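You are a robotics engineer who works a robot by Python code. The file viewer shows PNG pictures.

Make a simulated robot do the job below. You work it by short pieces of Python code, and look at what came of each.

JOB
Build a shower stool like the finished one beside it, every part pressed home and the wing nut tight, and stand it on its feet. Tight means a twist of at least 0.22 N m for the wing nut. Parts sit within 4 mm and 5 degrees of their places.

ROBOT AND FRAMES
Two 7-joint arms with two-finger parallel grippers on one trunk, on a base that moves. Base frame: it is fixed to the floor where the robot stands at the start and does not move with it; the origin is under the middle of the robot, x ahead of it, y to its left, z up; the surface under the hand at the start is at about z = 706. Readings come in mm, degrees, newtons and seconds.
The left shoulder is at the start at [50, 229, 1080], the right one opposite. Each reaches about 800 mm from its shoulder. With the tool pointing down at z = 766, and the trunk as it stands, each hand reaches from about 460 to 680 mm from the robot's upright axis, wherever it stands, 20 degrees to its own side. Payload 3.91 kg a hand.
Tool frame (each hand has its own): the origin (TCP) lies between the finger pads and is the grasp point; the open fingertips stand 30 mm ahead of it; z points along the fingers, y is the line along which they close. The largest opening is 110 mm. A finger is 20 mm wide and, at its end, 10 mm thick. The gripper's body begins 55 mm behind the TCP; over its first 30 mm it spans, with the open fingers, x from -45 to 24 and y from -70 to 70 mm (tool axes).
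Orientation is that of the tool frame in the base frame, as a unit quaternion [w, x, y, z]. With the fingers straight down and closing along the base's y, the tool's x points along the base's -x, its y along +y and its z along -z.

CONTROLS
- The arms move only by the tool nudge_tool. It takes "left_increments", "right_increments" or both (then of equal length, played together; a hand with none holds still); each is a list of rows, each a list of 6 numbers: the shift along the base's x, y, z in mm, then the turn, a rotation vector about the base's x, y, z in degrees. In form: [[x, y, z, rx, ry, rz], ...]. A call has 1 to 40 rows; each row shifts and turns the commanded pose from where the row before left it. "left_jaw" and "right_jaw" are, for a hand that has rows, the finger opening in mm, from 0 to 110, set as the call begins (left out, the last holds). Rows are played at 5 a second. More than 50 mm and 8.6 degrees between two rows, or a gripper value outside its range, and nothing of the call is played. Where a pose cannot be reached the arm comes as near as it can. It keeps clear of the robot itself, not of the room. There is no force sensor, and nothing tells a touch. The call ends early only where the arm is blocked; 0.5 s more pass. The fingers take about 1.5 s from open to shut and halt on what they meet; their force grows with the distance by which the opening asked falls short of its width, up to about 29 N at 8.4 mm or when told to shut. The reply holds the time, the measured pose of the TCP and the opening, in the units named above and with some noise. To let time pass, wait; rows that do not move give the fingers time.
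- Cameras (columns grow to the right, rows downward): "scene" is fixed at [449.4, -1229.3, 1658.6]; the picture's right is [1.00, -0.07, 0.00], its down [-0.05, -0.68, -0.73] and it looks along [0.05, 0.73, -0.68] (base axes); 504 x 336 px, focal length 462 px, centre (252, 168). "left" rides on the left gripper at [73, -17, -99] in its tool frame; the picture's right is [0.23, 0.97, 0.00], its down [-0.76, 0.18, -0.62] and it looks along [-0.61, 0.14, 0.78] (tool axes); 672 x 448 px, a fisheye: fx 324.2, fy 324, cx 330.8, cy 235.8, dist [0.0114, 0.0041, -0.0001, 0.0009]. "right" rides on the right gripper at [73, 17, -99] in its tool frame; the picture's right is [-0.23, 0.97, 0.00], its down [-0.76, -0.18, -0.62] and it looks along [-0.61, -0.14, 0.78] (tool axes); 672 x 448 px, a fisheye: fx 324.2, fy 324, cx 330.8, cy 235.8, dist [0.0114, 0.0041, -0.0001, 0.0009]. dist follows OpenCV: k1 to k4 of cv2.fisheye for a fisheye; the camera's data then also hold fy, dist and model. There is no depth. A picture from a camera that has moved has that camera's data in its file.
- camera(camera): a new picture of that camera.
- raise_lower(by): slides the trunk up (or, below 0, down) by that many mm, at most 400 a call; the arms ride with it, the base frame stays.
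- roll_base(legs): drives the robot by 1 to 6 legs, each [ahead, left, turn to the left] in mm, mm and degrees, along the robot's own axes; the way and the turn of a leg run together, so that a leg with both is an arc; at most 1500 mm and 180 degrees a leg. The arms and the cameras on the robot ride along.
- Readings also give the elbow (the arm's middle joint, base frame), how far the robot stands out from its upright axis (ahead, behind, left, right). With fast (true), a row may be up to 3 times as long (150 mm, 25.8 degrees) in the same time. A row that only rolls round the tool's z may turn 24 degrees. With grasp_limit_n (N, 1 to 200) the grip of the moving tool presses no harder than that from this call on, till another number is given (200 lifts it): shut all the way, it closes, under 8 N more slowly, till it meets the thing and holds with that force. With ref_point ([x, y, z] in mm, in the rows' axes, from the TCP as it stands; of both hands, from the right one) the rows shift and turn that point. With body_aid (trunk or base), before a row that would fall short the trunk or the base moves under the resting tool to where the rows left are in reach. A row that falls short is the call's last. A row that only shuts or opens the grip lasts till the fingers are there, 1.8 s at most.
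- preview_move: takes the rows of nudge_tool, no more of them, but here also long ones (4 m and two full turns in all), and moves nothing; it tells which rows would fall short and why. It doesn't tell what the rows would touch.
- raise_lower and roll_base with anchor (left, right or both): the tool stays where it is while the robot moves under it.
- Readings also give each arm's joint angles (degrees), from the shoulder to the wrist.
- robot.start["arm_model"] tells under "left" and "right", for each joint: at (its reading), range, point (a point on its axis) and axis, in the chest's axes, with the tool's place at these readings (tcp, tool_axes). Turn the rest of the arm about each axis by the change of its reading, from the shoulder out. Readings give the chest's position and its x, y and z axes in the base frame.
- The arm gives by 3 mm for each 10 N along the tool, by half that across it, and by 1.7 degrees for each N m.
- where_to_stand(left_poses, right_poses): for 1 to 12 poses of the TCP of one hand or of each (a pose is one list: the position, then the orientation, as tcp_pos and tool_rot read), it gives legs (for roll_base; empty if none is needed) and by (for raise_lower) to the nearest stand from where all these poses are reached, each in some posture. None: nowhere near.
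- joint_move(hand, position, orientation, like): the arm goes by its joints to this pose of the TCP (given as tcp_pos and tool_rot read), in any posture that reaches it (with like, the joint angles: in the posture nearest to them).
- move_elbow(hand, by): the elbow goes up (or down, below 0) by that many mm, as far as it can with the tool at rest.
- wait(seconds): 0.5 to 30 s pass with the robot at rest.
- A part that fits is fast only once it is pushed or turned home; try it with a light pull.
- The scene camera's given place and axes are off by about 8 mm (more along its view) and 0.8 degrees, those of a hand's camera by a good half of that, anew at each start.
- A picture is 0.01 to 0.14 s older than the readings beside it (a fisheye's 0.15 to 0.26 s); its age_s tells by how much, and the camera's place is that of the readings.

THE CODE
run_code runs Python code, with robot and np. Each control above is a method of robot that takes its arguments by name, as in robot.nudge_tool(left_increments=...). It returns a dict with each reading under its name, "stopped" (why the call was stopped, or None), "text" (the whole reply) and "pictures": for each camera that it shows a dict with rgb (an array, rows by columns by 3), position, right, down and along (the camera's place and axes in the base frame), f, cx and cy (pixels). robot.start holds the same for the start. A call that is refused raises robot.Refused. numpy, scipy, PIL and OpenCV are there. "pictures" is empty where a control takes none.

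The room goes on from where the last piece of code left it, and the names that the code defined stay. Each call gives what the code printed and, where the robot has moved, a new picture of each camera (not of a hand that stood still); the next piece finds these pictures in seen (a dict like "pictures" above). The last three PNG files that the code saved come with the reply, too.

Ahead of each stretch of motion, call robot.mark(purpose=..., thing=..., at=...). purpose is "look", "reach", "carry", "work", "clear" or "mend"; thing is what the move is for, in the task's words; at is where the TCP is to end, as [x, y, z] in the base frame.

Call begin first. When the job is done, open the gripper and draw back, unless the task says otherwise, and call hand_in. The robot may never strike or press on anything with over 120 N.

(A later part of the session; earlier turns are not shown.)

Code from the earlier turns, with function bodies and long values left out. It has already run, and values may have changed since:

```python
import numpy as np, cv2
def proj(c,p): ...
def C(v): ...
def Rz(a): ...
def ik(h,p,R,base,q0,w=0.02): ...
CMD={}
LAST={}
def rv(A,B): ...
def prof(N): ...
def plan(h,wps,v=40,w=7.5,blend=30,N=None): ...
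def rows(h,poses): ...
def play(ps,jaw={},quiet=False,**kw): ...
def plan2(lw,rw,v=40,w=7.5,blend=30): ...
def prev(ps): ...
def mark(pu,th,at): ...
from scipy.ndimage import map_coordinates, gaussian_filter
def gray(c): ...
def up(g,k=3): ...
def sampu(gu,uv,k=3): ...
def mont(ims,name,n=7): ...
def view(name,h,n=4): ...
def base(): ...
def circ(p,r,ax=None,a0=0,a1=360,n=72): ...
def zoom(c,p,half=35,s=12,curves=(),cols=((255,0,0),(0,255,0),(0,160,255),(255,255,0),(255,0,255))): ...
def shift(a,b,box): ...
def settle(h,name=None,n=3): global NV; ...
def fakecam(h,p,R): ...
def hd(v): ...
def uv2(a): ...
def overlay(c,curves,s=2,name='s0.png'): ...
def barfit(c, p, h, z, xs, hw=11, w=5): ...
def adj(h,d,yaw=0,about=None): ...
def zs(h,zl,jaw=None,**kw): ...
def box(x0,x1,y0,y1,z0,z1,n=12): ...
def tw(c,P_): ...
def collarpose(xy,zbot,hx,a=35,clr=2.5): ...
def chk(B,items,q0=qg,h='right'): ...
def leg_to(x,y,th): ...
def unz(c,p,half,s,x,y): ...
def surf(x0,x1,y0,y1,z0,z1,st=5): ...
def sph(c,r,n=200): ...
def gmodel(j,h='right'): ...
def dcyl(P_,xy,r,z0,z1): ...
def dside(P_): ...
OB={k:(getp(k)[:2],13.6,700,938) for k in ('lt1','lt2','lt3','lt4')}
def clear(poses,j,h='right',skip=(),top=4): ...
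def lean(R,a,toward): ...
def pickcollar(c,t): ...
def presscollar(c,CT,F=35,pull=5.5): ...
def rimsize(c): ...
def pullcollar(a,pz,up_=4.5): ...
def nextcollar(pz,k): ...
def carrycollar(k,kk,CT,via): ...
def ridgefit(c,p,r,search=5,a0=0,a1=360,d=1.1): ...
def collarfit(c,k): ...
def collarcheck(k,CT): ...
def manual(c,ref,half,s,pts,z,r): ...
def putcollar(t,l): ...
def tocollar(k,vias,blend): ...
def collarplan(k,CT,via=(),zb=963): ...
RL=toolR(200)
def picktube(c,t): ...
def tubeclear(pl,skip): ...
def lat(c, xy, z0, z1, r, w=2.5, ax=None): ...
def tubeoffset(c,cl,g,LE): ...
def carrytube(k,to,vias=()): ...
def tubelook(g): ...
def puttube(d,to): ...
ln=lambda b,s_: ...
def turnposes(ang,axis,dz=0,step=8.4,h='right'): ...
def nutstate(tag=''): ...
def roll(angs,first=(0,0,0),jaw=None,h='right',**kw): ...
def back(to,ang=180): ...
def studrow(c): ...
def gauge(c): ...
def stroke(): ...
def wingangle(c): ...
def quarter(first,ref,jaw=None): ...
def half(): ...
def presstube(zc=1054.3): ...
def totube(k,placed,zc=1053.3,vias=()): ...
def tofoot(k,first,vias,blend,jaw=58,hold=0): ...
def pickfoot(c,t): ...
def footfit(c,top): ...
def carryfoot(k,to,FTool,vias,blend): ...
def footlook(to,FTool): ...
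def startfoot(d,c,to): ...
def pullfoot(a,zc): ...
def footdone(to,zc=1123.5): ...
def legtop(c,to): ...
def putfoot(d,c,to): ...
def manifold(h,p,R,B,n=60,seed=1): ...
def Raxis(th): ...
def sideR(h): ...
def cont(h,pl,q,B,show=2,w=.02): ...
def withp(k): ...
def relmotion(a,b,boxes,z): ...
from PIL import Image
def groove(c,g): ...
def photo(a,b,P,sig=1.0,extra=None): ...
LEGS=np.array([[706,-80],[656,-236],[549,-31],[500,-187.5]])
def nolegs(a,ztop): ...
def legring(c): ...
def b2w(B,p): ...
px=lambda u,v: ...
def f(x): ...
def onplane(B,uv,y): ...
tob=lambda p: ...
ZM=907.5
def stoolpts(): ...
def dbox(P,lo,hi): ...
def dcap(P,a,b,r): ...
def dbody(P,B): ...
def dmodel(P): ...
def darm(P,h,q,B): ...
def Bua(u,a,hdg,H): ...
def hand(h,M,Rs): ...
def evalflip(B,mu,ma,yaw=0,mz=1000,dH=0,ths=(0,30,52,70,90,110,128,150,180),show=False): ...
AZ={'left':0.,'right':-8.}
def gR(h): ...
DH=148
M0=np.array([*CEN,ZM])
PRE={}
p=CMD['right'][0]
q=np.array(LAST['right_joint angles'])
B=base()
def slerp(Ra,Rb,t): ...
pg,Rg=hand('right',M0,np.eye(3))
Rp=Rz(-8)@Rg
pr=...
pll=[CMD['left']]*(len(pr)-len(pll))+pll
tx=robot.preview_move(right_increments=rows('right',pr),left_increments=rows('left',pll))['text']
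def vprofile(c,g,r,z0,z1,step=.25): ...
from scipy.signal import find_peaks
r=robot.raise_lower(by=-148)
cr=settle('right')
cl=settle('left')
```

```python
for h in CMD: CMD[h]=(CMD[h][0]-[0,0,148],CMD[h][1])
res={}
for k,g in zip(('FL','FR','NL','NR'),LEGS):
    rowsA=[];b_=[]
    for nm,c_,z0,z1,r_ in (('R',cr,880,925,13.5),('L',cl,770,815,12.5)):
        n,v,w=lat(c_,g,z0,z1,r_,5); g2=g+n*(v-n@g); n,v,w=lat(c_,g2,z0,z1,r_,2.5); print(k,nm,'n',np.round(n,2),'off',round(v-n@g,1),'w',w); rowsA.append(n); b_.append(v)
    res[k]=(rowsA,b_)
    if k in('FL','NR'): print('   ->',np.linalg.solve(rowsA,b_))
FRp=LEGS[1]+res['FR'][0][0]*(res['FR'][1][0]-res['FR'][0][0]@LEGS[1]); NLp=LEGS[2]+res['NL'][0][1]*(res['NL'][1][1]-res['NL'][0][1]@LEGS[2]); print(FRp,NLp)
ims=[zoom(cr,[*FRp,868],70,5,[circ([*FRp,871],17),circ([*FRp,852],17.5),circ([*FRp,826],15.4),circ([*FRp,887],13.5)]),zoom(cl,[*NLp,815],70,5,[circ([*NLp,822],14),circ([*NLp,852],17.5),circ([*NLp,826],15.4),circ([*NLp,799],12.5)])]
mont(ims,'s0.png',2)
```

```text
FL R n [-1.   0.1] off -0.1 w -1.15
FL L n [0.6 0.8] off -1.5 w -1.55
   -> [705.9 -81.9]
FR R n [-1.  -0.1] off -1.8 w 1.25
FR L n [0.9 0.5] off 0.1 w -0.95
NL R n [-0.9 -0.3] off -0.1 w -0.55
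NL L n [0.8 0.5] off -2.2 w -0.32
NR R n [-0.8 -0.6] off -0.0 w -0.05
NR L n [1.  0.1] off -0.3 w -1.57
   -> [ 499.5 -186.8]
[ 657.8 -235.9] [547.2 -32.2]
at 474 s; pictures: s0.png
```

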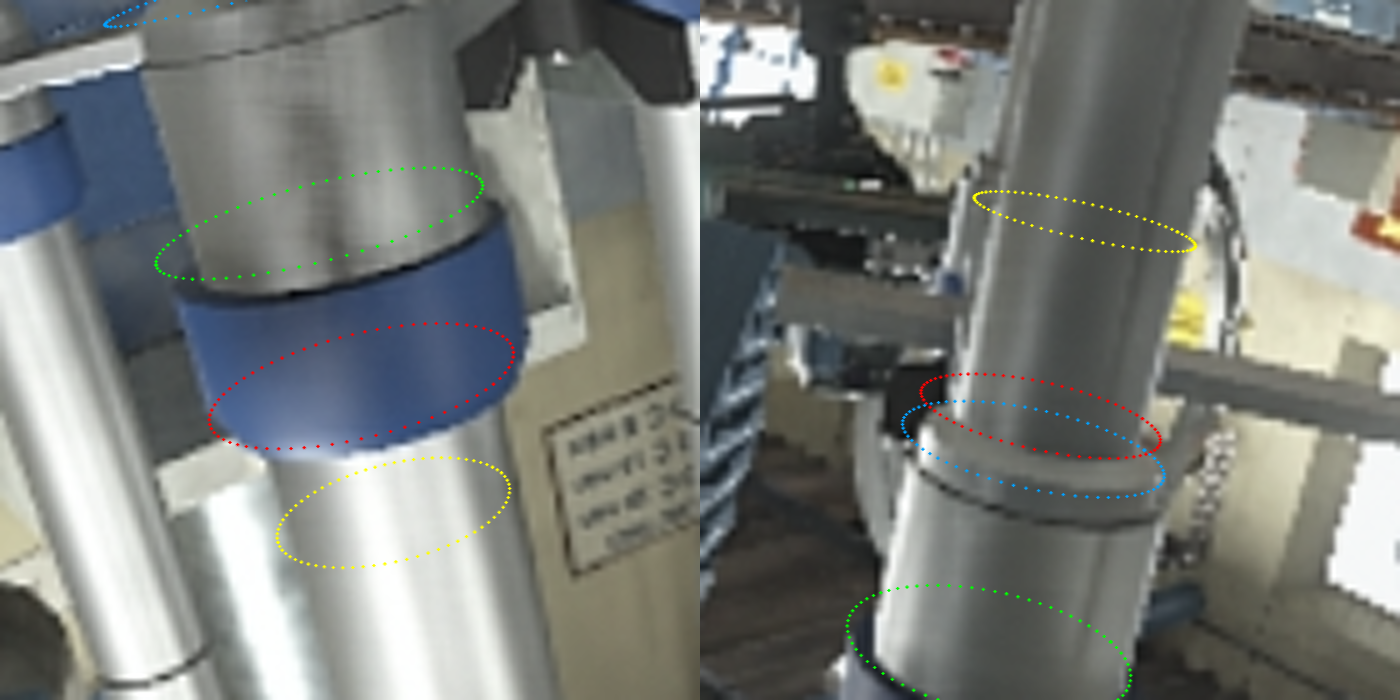

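```python
def collat(c,g,z0=858,z1=868,r=17.5):
    o=c['position']; d=np.array([g[0]-o[0],g[1]-o[1],0]); D=np.linalg.norm(d); d/=D; n=np.array([-d[1],d[0],0]); ds=np.arange(-26,26,.05)
    rgb=c['rgb'].astype(float); bl=up((rgb[...,2]-rgb[...,0])/(rgb.sum(2)/3+20))
    P=np.array([g[0],g[1],0])+ds[:,None,None]*n+np.linspace(z0,z1,9)[None,:,None]*np.array([0,0,1.]); I=sampu(bl,proj(c,P)).mean(1); G=np.gradient(gaussian_filter(I,6))
    a=ds[np.where(ds<-10,G,-9).argmax()]; b=ds[np.where(ds>10,G,9).argmin()]; return n[:2],(a+b)/2,(b-a)/2
out={}
for k,g in zip(('FL','FR','NL','NR'),LEGS):
    for nm,c_ in (('R',cr),('L',cl)):
        n,o_,w=collat(c_,g); out[k,nm]=g+n*o_; print(k,nm,np.round(n,2),round(o_,1),round(w,1))
FRp=out['FR','R']; NLp=out['NL','L']; print(FRp,NLp,np.linalg.norm(FRp-NLp))
```

```text
FL R [-1.   0.1] 1.1 17.2
FL L [0.6 0.8] -3.3 19.7
FR R [-1.  -0.1] -0.4 17.7
FR L [0.9 0.5] 4.8 19.9
NL R [-0.9 -0.3] 1.9 16.5
NL L [0.8 0.5] -1.6 19.3
NR R [-0.8 -0.6] -0.3 18.4
NR L [1.  0.1] -1.1 16.1
[ 656.4 -236. ] [547.6 -31.9] 231.24391021315546
at 474 s; pictures: none, as the robot has not moved
```

```python
FRp=np.array([656.5,-236.]); NLp=np.array([547.8,-31.8]); CEN=(FRp+NLp)/2; A=np.array([*(NLp-FRp),0]); A/=np.linalg.norm(A); U=np.array([A[1],-A[0],0]); SP=stoolpts(); M0=np.array([*CEN,ZM])
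GZ={'left':800.,'right':888.}
OFF={}
for h,c_ in (('right',cr),('left',cl)):
    OFF[h]=np.clip(CMD[h][0]-(c_['tp']*.75+np.array(LAST[h+'_tcp_pos'])*.25),-1.5,1.5); print(h,OFF[h])
G={h:(hand(h,M0,np.eye(3))[0]+OFF[h],gR(h)) for h in OFF}
def rigid(h,M,Rs): return M+Rs@(G[h][0]-M0),Rs@G[h][1]
sm=lambda x:np.clip(x,0,1)**2*(3-2*np.clip(x,0,1))
from scipy.interpolate import PchipInterpolator
MZ=PchipInterpolator([0,10,20,38,60,120,147,160,170,180],[935,962,981,996,996,990,982,970,952,927])
def stool(th):
    k=sm(th/62); e=sm((th-125)/55)
    return np.array([*CEN,float(MZ(th))])+(-36*k+22*e)*U+(-35*k+20*e)*A,Rz(-12*sm(th/85))@Raxis(th)
N=27; ths=prof(N)[0]*180; print(np.round(np.diff(np.r_[0,ths]),1))
B=base(); qs={h:np.array(LAST[h+'_joint angles']) for h in G}
app={h:plan(h,[G[h]],v=16,N=6) for h in G}
for h in G: print(h,clear(app[h],60,h)); qs[h]=cont(h,app[h],qs[h],B,show=9)
for th in np.r_[0,ths]:
    M,Rs=stool(th); P=M+SP@Rs.T; s=f'{th:5.0f} body {dbody(P,B):4.0f} model {dmodel(P):4.0f} table {P[:,2].min()-699.5:4.0f}'
    for h in G:
        p_,R_=rigid(h,M,Rs); qs[h],e,el=ik(h,p_,R_,B,qs[h],w=.005); W=p_+np.vstack(list(gmodel(27,h).values()))@R_.T
        s+=f' | {h[0]} arm {darm(P,h,qs[h],B):3.0f} low {W[:,2].min():4.0f} mod {dmodel(W):3.0f} e {e:.0f} {np.round(qs[h]).astype(int)}'
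    print(s)
full={h:[G[h],rigid(h,*stool(0))]+[rigid(h,*stool(t)) for t in ths]+[rigid(h,stool(180)[0]-[0,0,25],stool(180)[1])] for h in G}
for h in G: R_=np.array(rows(h,full[h])); print(h,np.linalg.norm(R_[2:,:3],axis=1).max(),np.linalg.norm(R_[2:,3:],axis=1).max())
prev(full)
```

```text
right [-0.9  1.3 -0.5]
left [ 0.8 -0.2  0.4]
[2.5 5.4 7.1 7.1 7.1 7.1 7.1 7.1 7.1 7.1 7.1 7.1 7.1 7.1 7.1 7.1 7.1 7.1 7.1 7.1 7.1 7.1 7.1 7.1 7.1 5.4 2.5]
right [('finger-FR', 15.4), ('body-FR', 46.7), ('cam-peg1', 60.8), ('cam-cuput1', 72.7)]
   [ 668. -300.  887.] [ 18  48  14  57 128 -99 -88] 0.0 [ 402. -483.  890.]
   [ 658. -243.  887.] [  25   44    7   57  126 -100  -87] 0.0 [ 418. -452.  886.]
left [('finger-NL', 13.3), ('body-NL', 35.1), ('finger-seat', 47.4), ('body-seat', 57.9)]
   [520.  25. 815.] [ 48   6 -52  57 114 -60 -83] 0.0 [135. 192. 882.]
   [545. -25. 802.] [ 49  -2 -54  50 112 -56 -85] 0.0 [160. 157. 884.]
    0 body  214 model  125 table   28 | r arm 129 low  816 mod 294 e 0 [ 25  45   8  61 127 -99 -82] | l arm 128 low  760 mod 242 e 0 [ 50   0 -55  56 112 -55 -80]
    2 body  221 model  122 table   28 | r arm 129 low  825 mod 295 e 0 [ 25  46   8  62 127 -99 -79] | l arm 128 low  768 mod 245 e 0 [ 51   1 -55  58 112 -55 -76]
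    8 body  226 model  109 table   29 | r arm 130 low  844 mod 298 e 0 [ 24  48   8  65 129 -97 -71] | l arm 128 low  786 mod 251 e 0 [ 51   2 -56  62 112 -55 -67]
   15 body  207 model   94 table   31 | r arm 123 low  867 mod 302 e 0 [ 22  50   8  69 131 -96 -62] | l arm 128 low  807 mod 260 e 0 [ 52   4 -58  66 113 -56 -57]
   22 body  179 model   82 table   31 | r arm 114 low  887 mod 309 e 0 [ 19  53  10  72 133 -94 -53] | l arm 128 low  826 mod 270 e 0 [ 53   5 -59  69 114 -56 -48]
   29 body  151 model   77 table   32 | r arm 107 low  904 mod 319 e 0 [ 16  56  12  76 135 -92 -45] | l arm 128 low  845 mod 281 e 0 [ 54   5 -60  72 116 -57 -40]
   36 body  128 model   77 table   33 | r arm 104 low  920 mod 331 e 0 [ 11  58  14  78 137 -91 -38] | l arm 128 low  862 mod 292 e 0 [ 55   5 -60  73 118 -58 -33]
   44 body  110 model   82 table   35 | r arm  99 low  929 mod 343 e 0 [  6  60  17  81 138 -90 -31] | l arm 128 low  869 mod 295 e 0 [ 55   5 -61  74 120 -60 -27]
   51 body   87 model   94 table   40 | r arm  90 low  929 mod 354 e 0 [  2  62  20  83 140 -89 -24] | l arm 128 low  874 mod 293 e 0 [ 56   5 -61  75 123 -61 -20]
   58 body   67 model   85 table   50 | r arm  85 low  929 mod 362 e 0 [ -2  63  23  84 141 -88 -17] | l arm 128 low  881 mod 290 e 0 [ 57   5 -62  75 126 -62 -14]
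   65 body   60 model   74 table   63 | r arm  88 low  931 mod 367 e 0 [ -5  64  24  86 142 -87 -10] | l arm 128 low  890 mod 286 e 0 [ 58   4 -62  74 128 -64  -8]
   72 body   65 model   68 table   79 | r arm  93 low  934 mod 369 e 0 [ -7  66  25  86 143 -86  -3] | l arm 128 low  900 mod 282 e 0 [ 58   4 -62  74 131 -65  -2]
   79 body   75 model   69 table   99 | r arm  98 low  937 mod 367 e 0 [ -9  68  25  86 145 -86   3] | l arm 128 low  911 mod 279 e 0 [ 59   4 -62  74 134 -65   5]
   86 body   87 model   77 table  122 | r arm 100 low  941 mod 366 e 0 [ -9  70  23  86 147 -86   9] | l arm 128 low  924 mod 278 e 0 [ 60   5 -62  75 136 -65  12]
   94 body   96 model   85 table  144 | r arm 100 low  943 mod 364 e 0 [ -9  72  21  85 150 -86  14] | l arm 128 low  934 mod 276 e 0 [ 61   5 -62  75 139 -64  18]
  101 body   96 model   87 table  121 | r arm  99 low  942 mod 362 e 0 [ -9  74  19  84 153 -86  19] | l arm 128 low  941 mod 274 e 0 [ 62   5 -62  75 141 -63  25]
  108 body   92 model   92 table   99 | r arm  97 low  942 mod 360 e 0 [ -8  76  15  82 156 -87  24] | l arm 128 low  949 mod 272 e 0 [ 63   5 -62  75 144 -62  31]
  115 body   84 model   99 table   80 | r arm  93 low  943 mod 358 e 0 [ -5  78  11  81 158 -88  29] | l arm 128 low  957 mod 268 e 0 [ 64   5 -63  74 146 -61  38]
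  122 body   69 model  110 table   64 | r arm  89 low  944 mod 356 e 0 [ -1  79   5  80 160 -89  35] | l arm 128 low  966 mod 263 e 0 [ 65   4 -63  73 149 -60  44]
  129 body   61 model  122 table   51 | r arm  86 low  946 mod 353 e 0 [  4  79   0  78 161 -90  42] | l arm 128 low  975 mod 253 e 0 [ 66   4 -63  72 151 -59  50]
  136 body   65 model  135 table   42 | r arm  88 low  948 mod 349 e 0 [ 10  78  -5  77 160 -91  49] | l arm 128 low  981 mod 241 e 0 [ 67   3 -64  70 153 -59  55]
  144 body   73 model  139 table   36 | r arm  97 low  950 mod 344 e 0 [ 16  76  -9  75 159 -92  57] | l arm 128 low  983 mod 228 e 0 [ 69   3 -64  67 156 -59  61]
  151 body   86 model  141 table   32 | r arm 114 low  951 mod 338 e 0 [ 20  74 -12  74 158 -93  64] | l arm 128 low  983 mod 215 e 0 [ 70   2 -64  64 158 -60  66]
  158 body  102 model  144 table   29 | r arm 130 low  947 mod 332 e 0 [ 24  72 -15  72 158 -94  71] | l arm 128 low  979 mod 203 e 0 [ 71   1 -65  60 160 -60  72]
  165 body  121 model  151 table   26 | r arm 130 low  936 mod 329 e 0 [ 26  70 -18  70 157 -95  77] | l arm 128 low  971 mod 193 e 0 [ 71   0 -66  55 162 -62  76]
  172 body  143 model  142 table   23 | r arm 129 low  922 mod 326 e 0 [ 28  68 -20  67 157 -96  82] | l arm 128 low  958 mod 185 e 0 [ 71  -2 -66  50 163 -63  81]
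  178 body  161 model  124 table   21 | r arm 129 low  908 mod 327 e 0 [ 28  66 -22  65 157 -96  86] | l arm 128 low  945 mod 175 e 0 [ 71  -3 -67  46 164 -64  84]
  180 body  169 model  117 table   20 | r arm 129 low  900 mod 328 e 0 [ 28  66 -23  64 157 -97  87] | l arm 128 low  938 mod 172 e 0 [ 71  -4 -67  44 164 -65  86]
right 25.0 7.299241389082566
left 24.999999999999886 7.299241389082566
every row is in reach
at 474 s; pictures: scene
```

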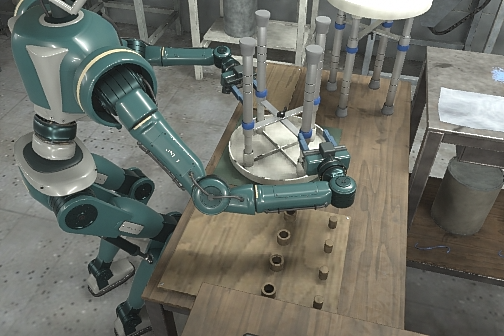

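```python
mark('reach','shower stool',[float(x) for x in G['right'][0]])
r=play(app)
if not r['stopped']:
    r=play({h:[CMD[h]] for h in G},{'right':0,'left':0},grasp_limit_n=200)
    g0={h:settle(h) for h in G}
    for h in G: print(h,g0[h]['tp'],g0[h]['tp']-CMD[h][0],rv(CMD[h][1],g0[h]['tR']),LAST[h+'_gripper_width'])
```

```text
right tcp [ 660.  -243.3  886.8] err [ 1.7 -0.7 -0.7] rot [ 0.   0.2 -0. ] jaw 59.8 q [  25   44    8   57  125 -101  -86] elb [ 418 -451  886]
left tcp [543.2 -24.5 802.6] err [-1.6  0.4  0.2] rot [-0.1 -0.   0. ] jaw 60.0 q [ 48  -2 -53  51 111 -57 -85] elb [157 157 877]
right tcp [ 659.4 -244.4  888.2] err [ 1.1 -1.8  0.7] rot [ 0.   0.2 -0. ] jaw 25.8 q [  24   44    8   57  125 -101  -86] elb [ 419 -452  884]
left tcp [543.3 -24.8 802.9] err [-1.5  0.1  0.5] rot [-0.1 -0.1 -0.1] jaw 20.9 q [ 48  -2 -53  51 111 -57 -85] elb [158 157 883]
right [ 657.7 -243.5  886.7] [-0.5 -0.9 -0.7] [0.1 0.1 0. ] 25.8
left [543.  -24.5 801.9] [-1.7  0.3 -0.5] [-0.1 -0.   0.1] 20.9
at 478 s; pictures: scene, right, left
```

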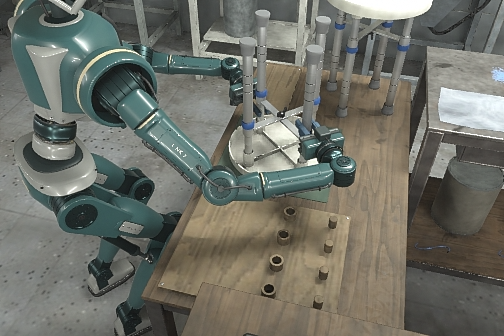

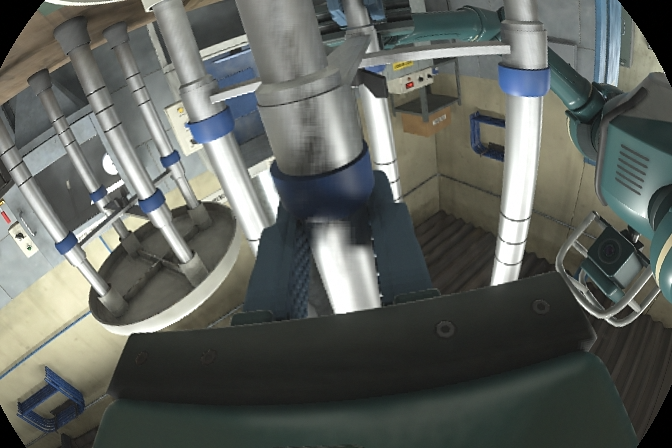

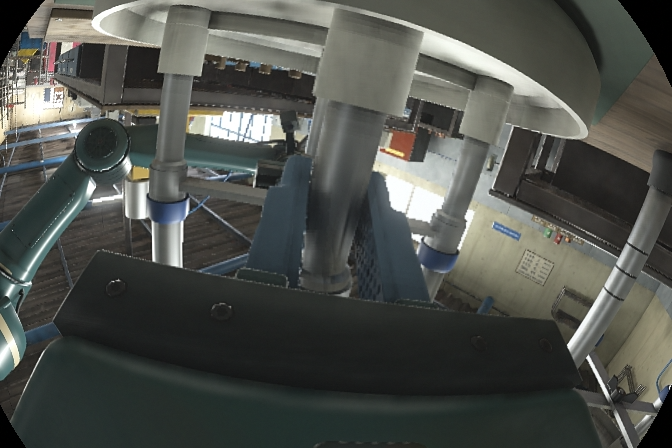

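```python
mark('carry','shower stool',[float(x) for x in rigid('right',stool(180)[0]-[0,0,20],stool(180)[1])[0]])
r=play({h:[rigid(h,M0+[0,0,z],np.eye(3)) for z in (4,11,20,27.5)] for h in G})
g1={h:settle(h) for h in G}
BOX={'right':[(275,140,375,215),(500,55,550,100),(185,105,240,145)],'left':[(315,20,420,125),(140,160,195,225),(415,205,470,275)]}
def slip(a,b):
    for h in G: print(h,'err',b[h]['tp']-CMD[h][0],'rot',rv(CMD[h][1],b[h]['tR']),'jaw',LAST[h+'_gripper_width'],'shift px',[shift(a[h],b[h],bx) for bx in BOX[h]])
slip(g0,g1)
```

```text
right tcp [ 659.9 -243.8  914.2] err [ 1.6 -1.2 -0.8] rot [-0.2  0.3  0.1] jaw 25.7 q [  25   45    9   62  126 -100  -81] elb [ 417 -456  891]
left tcp [542.4 -25.  831. ] err [-2.4 -0.1  1.1] rot [-0.1  0.2  0.5] jaw 20.9 q [ 49   0 -53  57 110 -55 -78] elb [155 168 885]
right err [ 0.9 -0.5  0.9] rot [-0.1  0.2  0.1] jaw 25.7 shift px [(0.02, -0.02), (1.21, 1.04), (0.82, -0.85)]
left err [-0.9  0.  -0.4] rot [-0.   0.2  0.4] jaw 20.9 shift px [(-0.19, -0.19), (0.58, -0.46), (0.46, 0.32)]
at 481 s; pictures: scene, right, left
```

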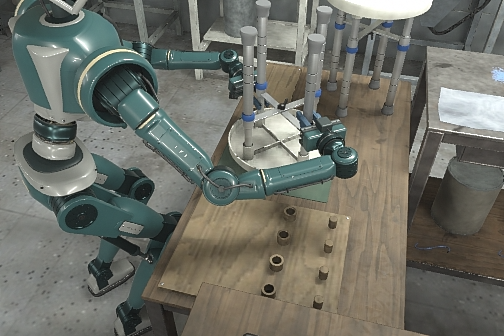

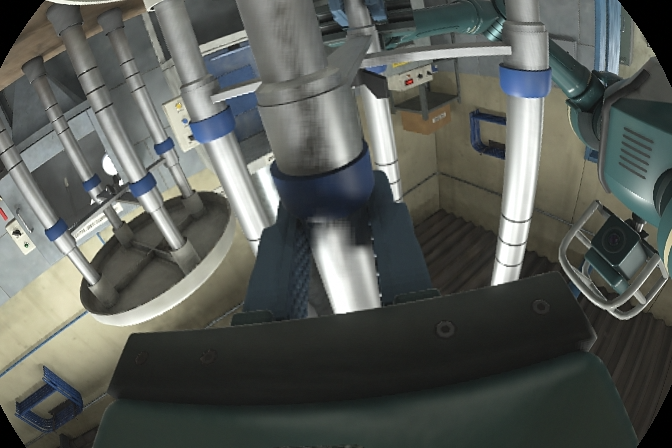

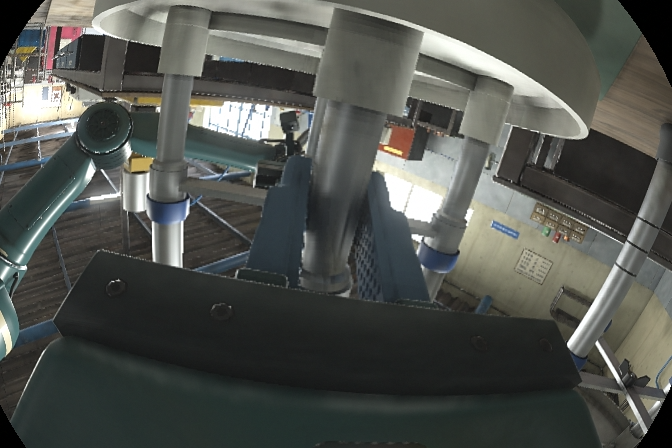

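```python
t1=prof(9)[0]*50
r=play({h:[rigid(h,*stool(t)) for t in t1] for h in G})
g2_={h:settle(h) for h in G}; slip(g1,g2_)
```

```text
right tcp [ 617.2 -297.8  984.8] err [ 1.4 -0.4  0.5] rot [-0.3 -0.1 -0.1] jaw 25.7 q [  0  62  21  83 140 -88 -24] elb [ 376 -555  943]
left tcp [469.2 -88.8 929.6] err [-0.9  0.8  1.6] rot [ 0.1 -0.1  0.1] jaw 20.9 q [ 55   4 -60  76 121 -61 -20] elb [156 198 909]
right err [ 0.7 -0.5 -0.6] rot [-0.2 -0.2 -0.1] jaw 25.7 shift px [(-5.47, -0.26), (3.1, -0.56), (2.41, -1.88)]
left err [-0.9 -0.1  0.1] rot [ 0.2 -0.3  0. ] jaw 20.9 shift px [(4.8, 0.39), None, None]
at 484 s; pictures: scene, right, left
```

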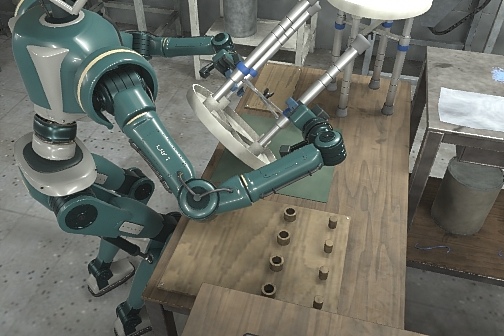

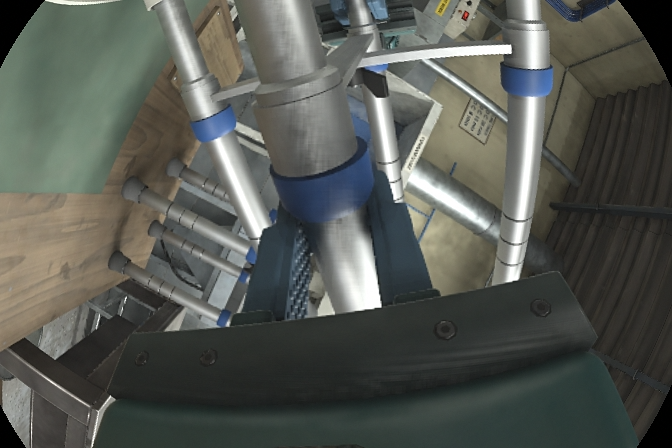

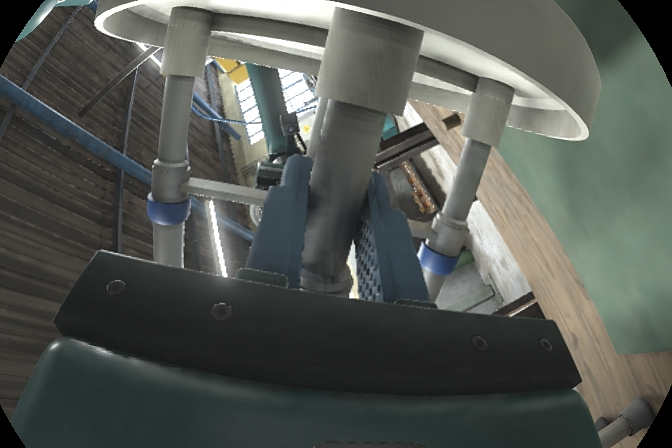

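```python
t2=50+prof(21)[0]*130
ps={h:[rigid(h,*stool(t)) for t in t2] for h in G}
tx=robot.preview_move(**{h+'_increments':rows(h,ps[h]) for h in G})['text']; print(tx)
if tx.startswith('every'):
    r=play(ps); g3={h:settle(h) for h in G}; slip(g1,g3)
    S=view('S201','scene',8); M,Rs=stool(180)
    P=M+SP@Rs.T
    mont([zoom(S,M-[0,0,20],120,4),zoom(S,M-[0,0,20],120,4,[circ(M+[0,0,208],161,n=90)]+[circ(M+Rs@(116*d+[0,0,208]),20.5,n=16) for d in (A,-A,U,-U)])],'s0.png',2)
```

```text
every row is in reach
right tcp [ 631.9 -271.3  946.2] err [-0.2 -0.4 -0.8] rot [-0.   0.   0.5] jaw 25.7 q [ 24  62 -12  64 151 -99  92] elb [ 423 -514  947]
left tcp [ 562.5  -35.3 1033.3] err [0.2 0.1 1.2] rot [ 0.2  0.2 -0.2] jaw 20.9 q [ 65  -8 -50  45 144 -68  94] elb [213 155 960]
right err [ 0.4 -1.   0.6] rot [-0.  -0.1  0.3] jaw 25.7 shift px [(-1.93, 2.85), (-0.87, -0.02), (-3.27, 1.16)]
left err [ 0.8 -0.3  1. ] rot [ 0.2 -0.1 -0.2] jaw 20.9 shift px [(2.02, -1.77), None, (-3.91, 11.63)]
at 489 s; pictures: scene, right, left, s0.png
```

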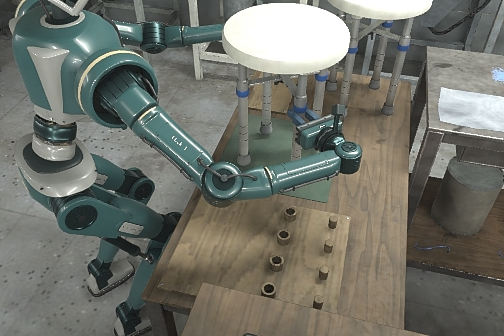

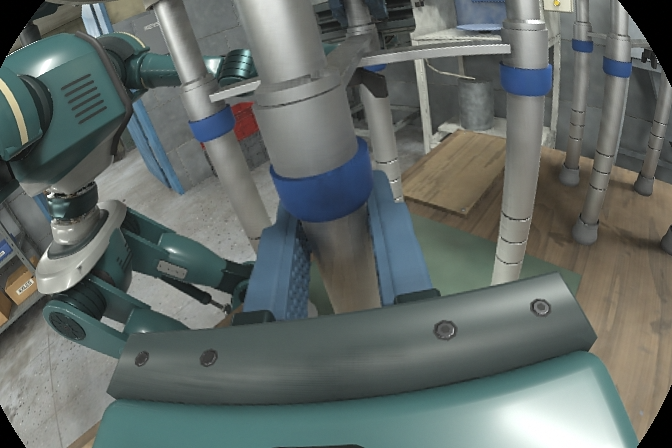

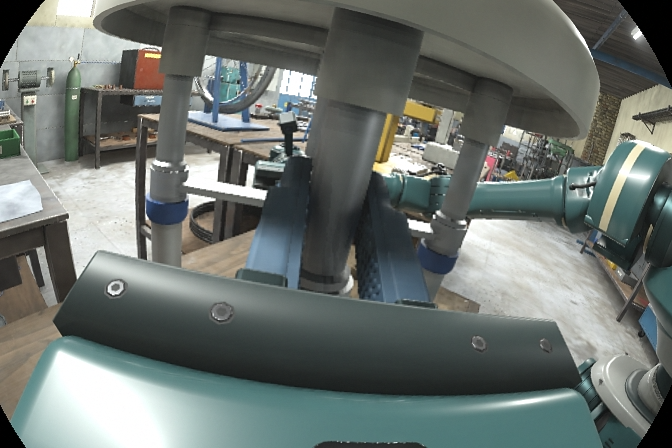

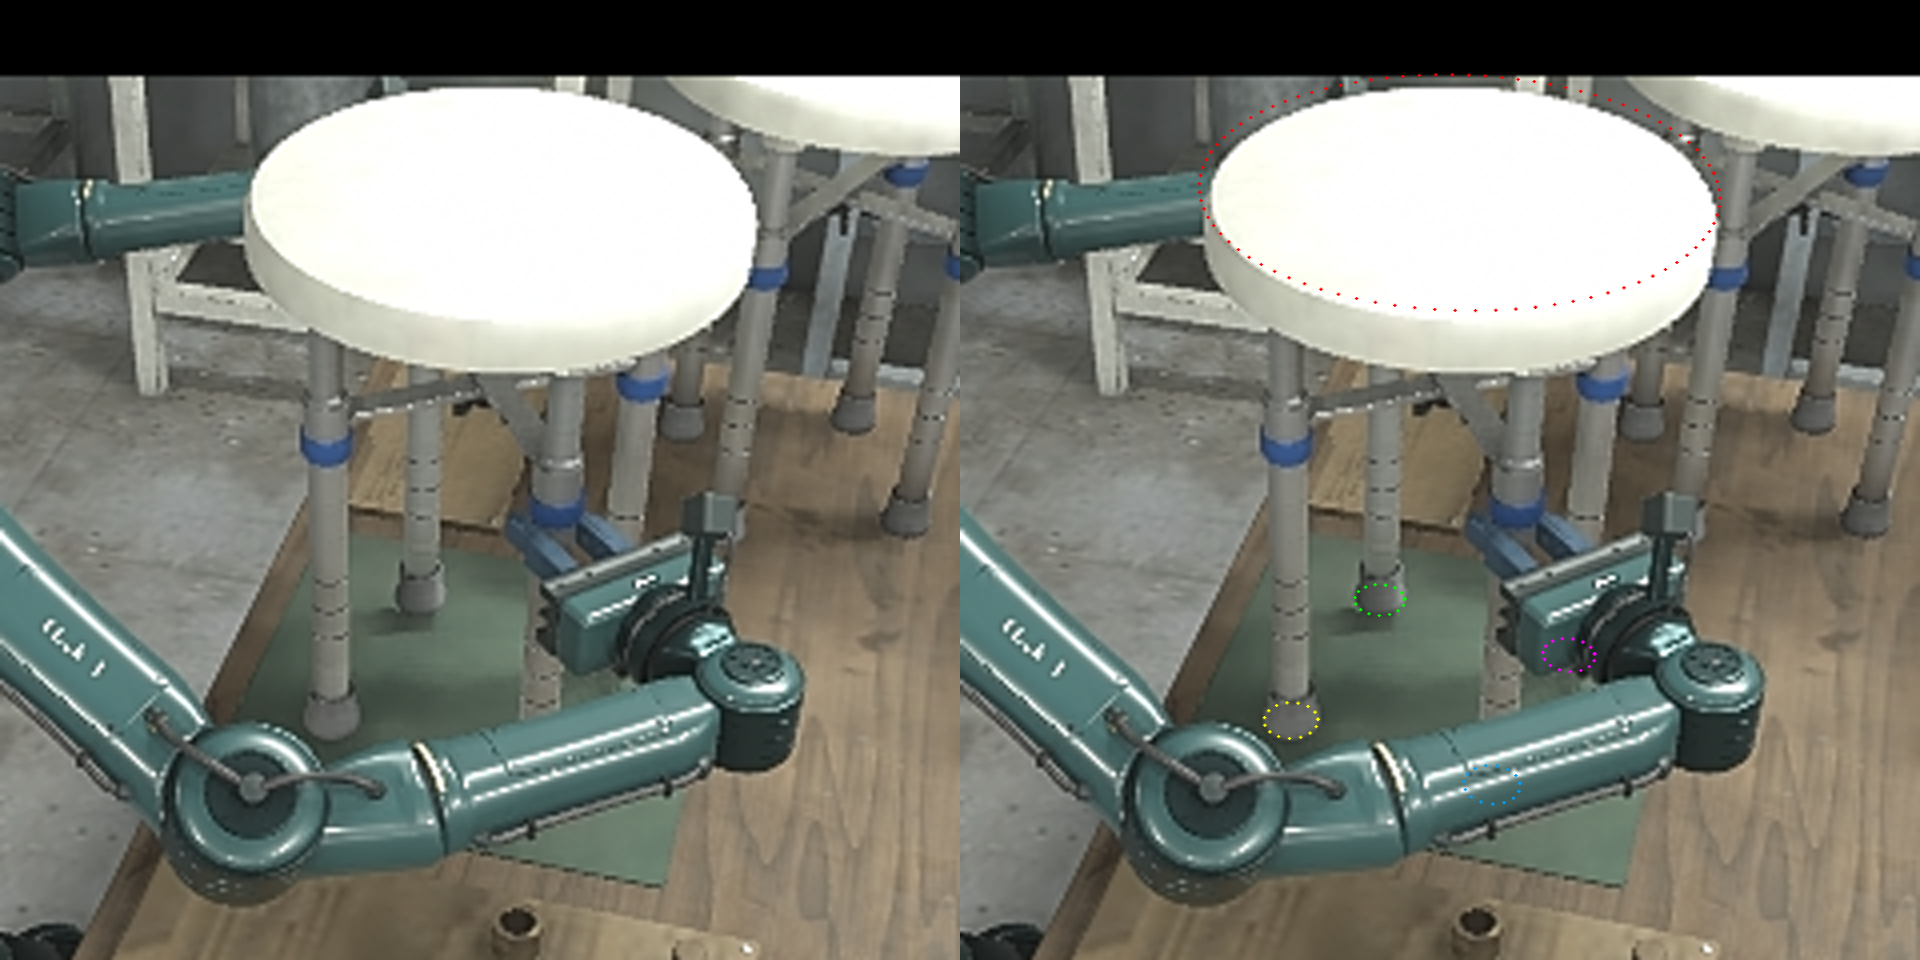

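```python
r=play({h:[rigid(h,M-[0,0,z],Rs) for z in (4,10,15,18,20,21.5)] for h in G})
g4={h:settle(h) for h in G}; slip(g3,g4)
for h in G: print(h,'went down',g3[h]['tp']-g4[h]['tp'])
S2=view('S202','scene',8); print('scene shift of the seat and feet',shift(S,S2,(222,20,300,80)),shift(S,S2,(232,140,256,168)))
Pf=M+Rs@(116*U+[0,0,208]); print('px per 10 mm down',proj(S,Pf-[0,0,10])-proj(S,Pf), proj(S,M+[-100,-100,190]-[0,0,10])-proj(S,M+[-100,-100,190]))
mont([zoom(S,M-[0,0,170],60,7),zoom(S2,M-[0,0,170],60,7)],'s0.png',2)
```

```text
right tcp [ 632.  -271.   933.3] err [-0.1 -0.1  7.8] rot [ 0.1 -0.1  0.1] jaw 25.7 q [  24   60  -12   63  150 -100   90] elb [ 425 -509  942]
left tcp [ 561.5  -32.9 1017.7] err [-0.8  2.5  7.1] rot [-0.4 -0.1 -0.1] jaw 20.9 q [ 64  -9 -50  42 143 -70  91] elb [212 149 955]
right err [0.3 0.4 6.5] rot [ 0.2 -0.2  0. ] jaw 25.7 shift px [(0.11, -0.94), (-1.58, 2.21), (-0.08, 1.1)]
left err [0.1 2.5 6.1] rot [-0.3 -0.2 -0.2] jaw 20.9 shift px [(0.08, -0.18), (-0.17, 0.49), (0.31, -0.21)]
right went down [ 0.  -1.3 15.6]
left went down [ 0.7 -2.8 16.4]
scene shift of the seat and feet (0.15, 4.46) (0.07, 2.02)
px per 10 mm down [0.  2.4] [0.  3.8]
at 492 s; pictures: scene, right, left, s0.png
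```

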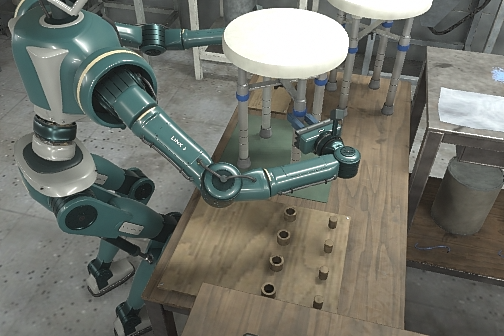

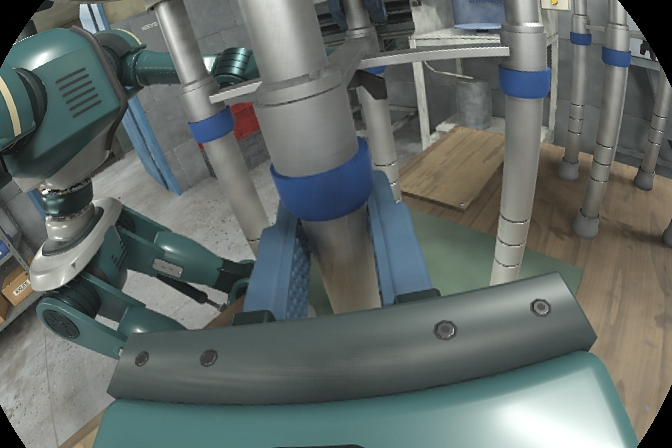

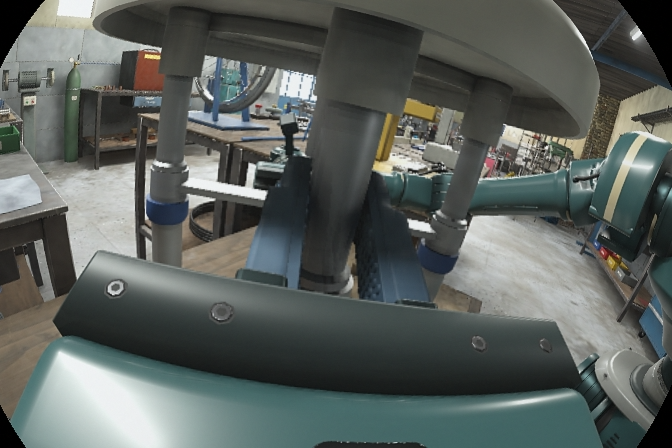

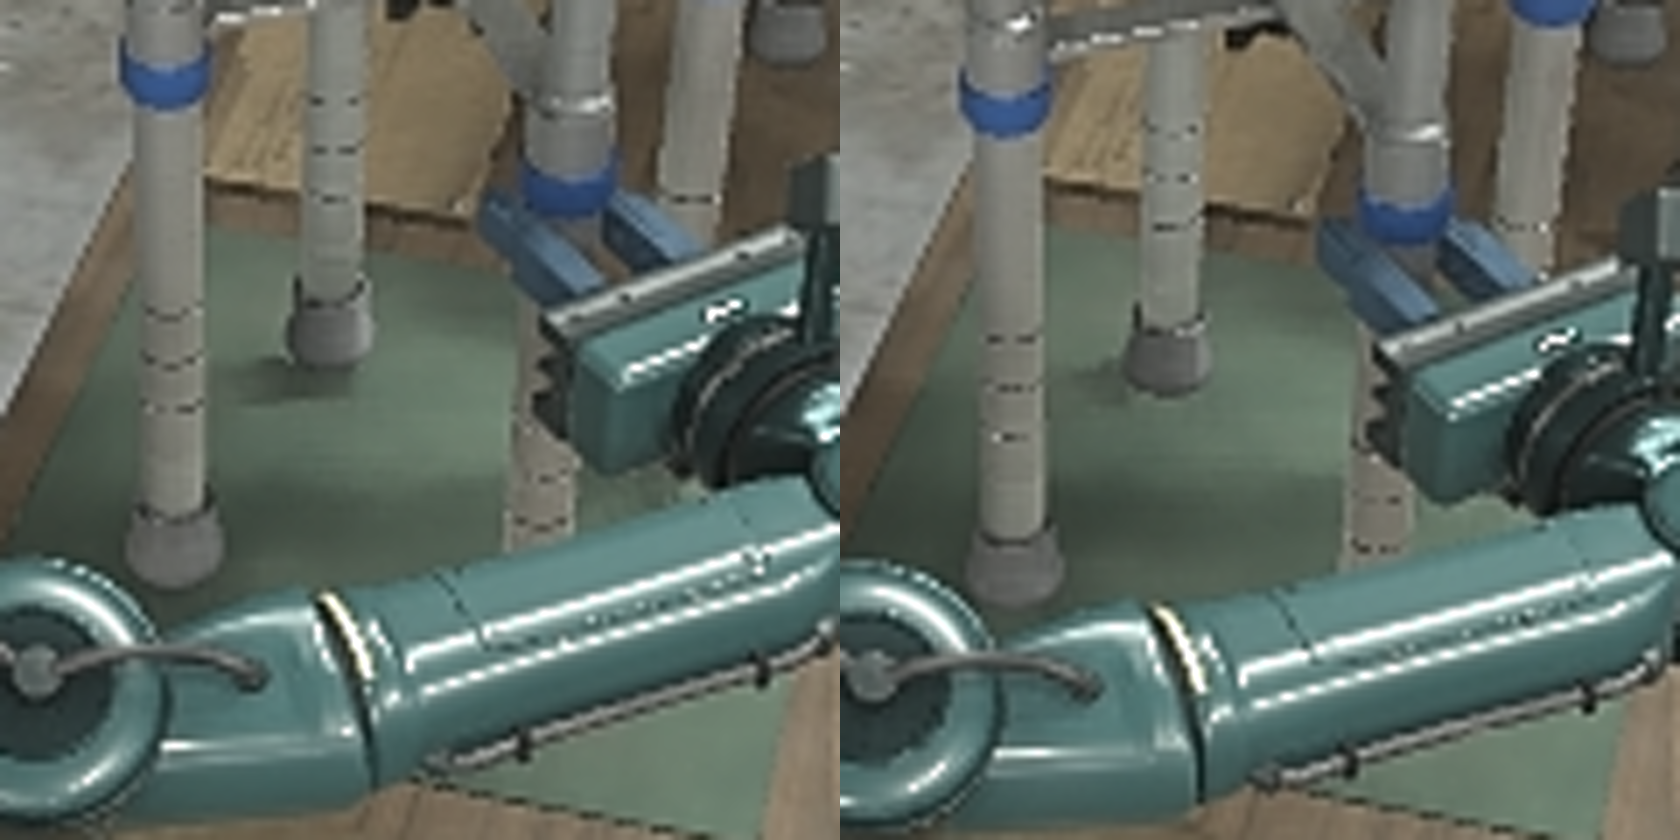

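```python
r=play({h:[rigid(h,M-[0,0,z],Rs) for z in (18,15.5)] for h in G})
pR,RR=CMD['right']; pL,RLf=CMD['left']
wr=[pR-RR[:,2]*62,(np.array([620,-405,945.]),Rz(-22)@RR)]; wl=[pL-RLf[:,2]*62,(np.array([490,110,1000.]),Rz(8)@RLf)]
ps=plan2(wl,wr,v=24,blend=25); ps={h:[CMD[h]]*3+ps[h] for h in ps}
for k in ('FL','FR','NL','NR','FFL','FFR','FNL','FNR','seat'): OB.pop(k,None)
Mf=M-[0,0,15.5]
for i,d in enumerate((A,-A,U,-U)): OB[f'leg{i}']=((Mf+Rs@(116*d))[:2],14,700,1080)
OB['seat']=(Mf[:2],161,1078,1120)
for h in ps: print(h,len(ps[h]),clear(ps[h][3:],70,h))
tx=robot.preview_move(**{h+'_increments':rows(h,ps[h]) for h in G})['text']; print(tx)
if tx.startswith('every') and all(clear(ps[h][3:],70,h)[0][1]>8 for h in ps):
    mark('clear','shower stool',[620,-405,945]); r=play(ps,{'right':70,'left':70})
    cr=settle('right'); cl=settle('left')
```

```text
right tcp [ 632.1 -271.4  934. ] err [-0.  -0.5  2.5] rot [ 0.5 -0.1  0.1] jaw 25.7 q [  24   61  -12   63  150 -100   90] elb [ 423 -512  942]
left tcp [ 562.2  -34.7 1019. ] err [-0.1  0.7  2.4] rot [ 0.  -0.3 -0.1] jaw 20.9 q [ 64  -8 -50  43 143 -69  92] elb [210 153 954]
left 12 [('finger-leg0', 20.4), ('body-leg0', 43.5), ('finger-seat', 46.4), ('body-seat', 60.8)]
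right 12 [('finger-leg1', 20.6), ('body-leg1', 54.7), ('cam-seat', 81.2), ('cam-leg1', 90.3)]
every row is in reach
left tcp [ 491.4  109.6 1001.2] err [ 1.4 -0.4  1.2] rot [-0.   0.1 -0.3] jaw 69.5 q [ 53  13 -40  64 140 -70  98] elb [122 230 909]
right tcp [ 620.3 -404.8  945.6] err [0.3 0.2 0.6] rot [-0.2 -0.2  0. ] jaw 70.1 q [-17  59  37  72 147 -94  95] elb [ 333 -576  933]
at 498 s; pictures: scene, right, left
```

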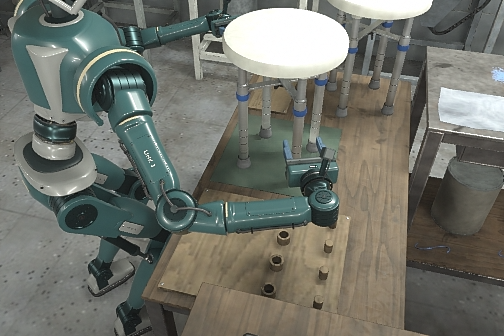

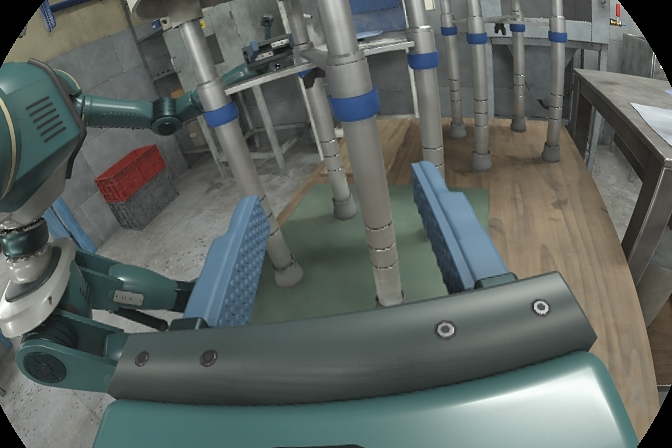

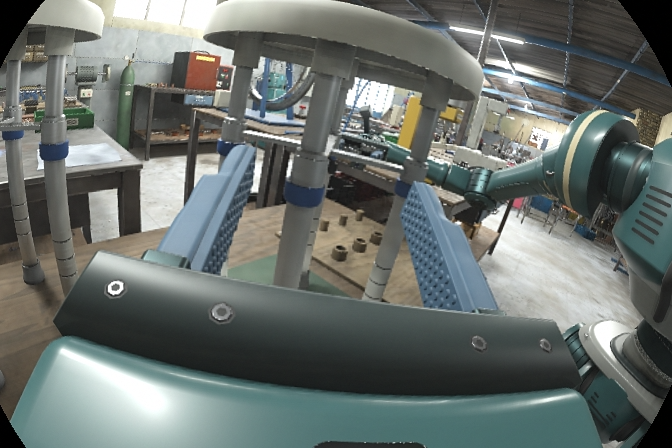

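```python
r=robot.wait(seconds=1); LAST.update(r)
S3=view('S203','scene',10); cr=settle('right',n=6); cl=settle('left',n=6)
print('finished stool vs start px',shift(C('S0'),S3,(366,50,412,120)),'mat corner',shift(C('S0'),S3,(200,165,232,196)))
def collarz(c,g,z0,z1):
    d=c['position']-np.array([g[0],g[1],0]); d[2]=0; d/=np.linalg.norm(d); zz=np.arange(z0,z1,.2); rgb=c['rgb'].astype(float); bl=up((rgb[...,2]-rgb[...,0])/(rgb.sum(2)/3+20))
    I=np.mean([sampu(bl,proj(c,np.column_stack([np.tile(np.array(g[:2])+17.5*(Rz(a_)@d)[:2],(len(zz),1)),zz]))) for a_ in range(-25,26,5)],0); Gd=np.gradient(gaussian_filter(I,3)); return round(zz[Gd.argmax()],1),round(zz[Gd.argmin()],1)
for i in range(4):
    g=OB[f'leg{i}'][0]; print('mine',np.round(g),'R',collarz(cr,g,925,985),'L',collarz(cl,g,925,985),'S',collarz(S3,g,925,985))
for g in ((841,59),(837,225),(1005,64),(1000,227)): print('finished',g,'R',collarz(cr,g,925,985),'S',collarz(S3,g,925,985))
Image.fromarray(cv2.resize(S3['rgb'][0:210,195:435].astype(np.uint8),None,fx=5,fy=5,interpolation=cv2.INTER_CUBIC)).save('s0.png')
Image.fromarray(cv2.resize(cr['rgb'][0:310,150:600].astype(np.uint8),None,fx=3.2,fy=3.2,interpolation=cv2.INTER_CUBIC)).save('s1.png')
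Image.fromarray(cv2.resize(cl['rgb'][0:300,0:500].astype(np.uint8),None,fx=3,fy=3,interpolation=cv2.INTER_CUBIC)).save('s2.png')
```

```text
finished stool vs start px (0.1, -0.0) mat corner (-0.55, 1.58)
mine [565. -42.] R (np.float64(955.4), np.float64(959.4)) L (np.float64(948.8), np.float64(966.2)) S (np.float64(976.4), np.float64(929.0))
mine [ 629. -265.] R (np.float64(949.8), np.float64(967.0)) L (np.float64(949.4), np.float64(954.6)) S (np.float64(949.0), np.float64(966.0))
mine [ 485. -186.] R (np.float64(949.6), np.float64(966.6)) L (np.float64(949.4), np.float64(966.2)) S (np.float64(948.8), np.float64(966.2))
mine [ 708. -122.] R (np.float64(949.2), np.float64(966.4)) L (np.float64(948.8), np.float64(965.6)) S (np.float64(948.0), np.float64(965.0))
finished (841, 59) R (np.float64(946.0), np.float64(963.0)) S (np.float64(944.6), np.float64(962.0))
finished (837, 225) R (np.float64(946.0), np.float64(962.6)) S (np.float64(955.0), np.float64(963.8))
finished (1005, 64) R (np.float64(945.8), np.float64(962.8)) S (np.float64(943.4), np.float64(960.4))
finished (1000, 227) R (np.float64(945.8), np.float64(962.4)) S (np.float64(944.2), np.float64(961.0))
at 500 s; pictures: scene, s0.png, s1.png, s2.png
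```

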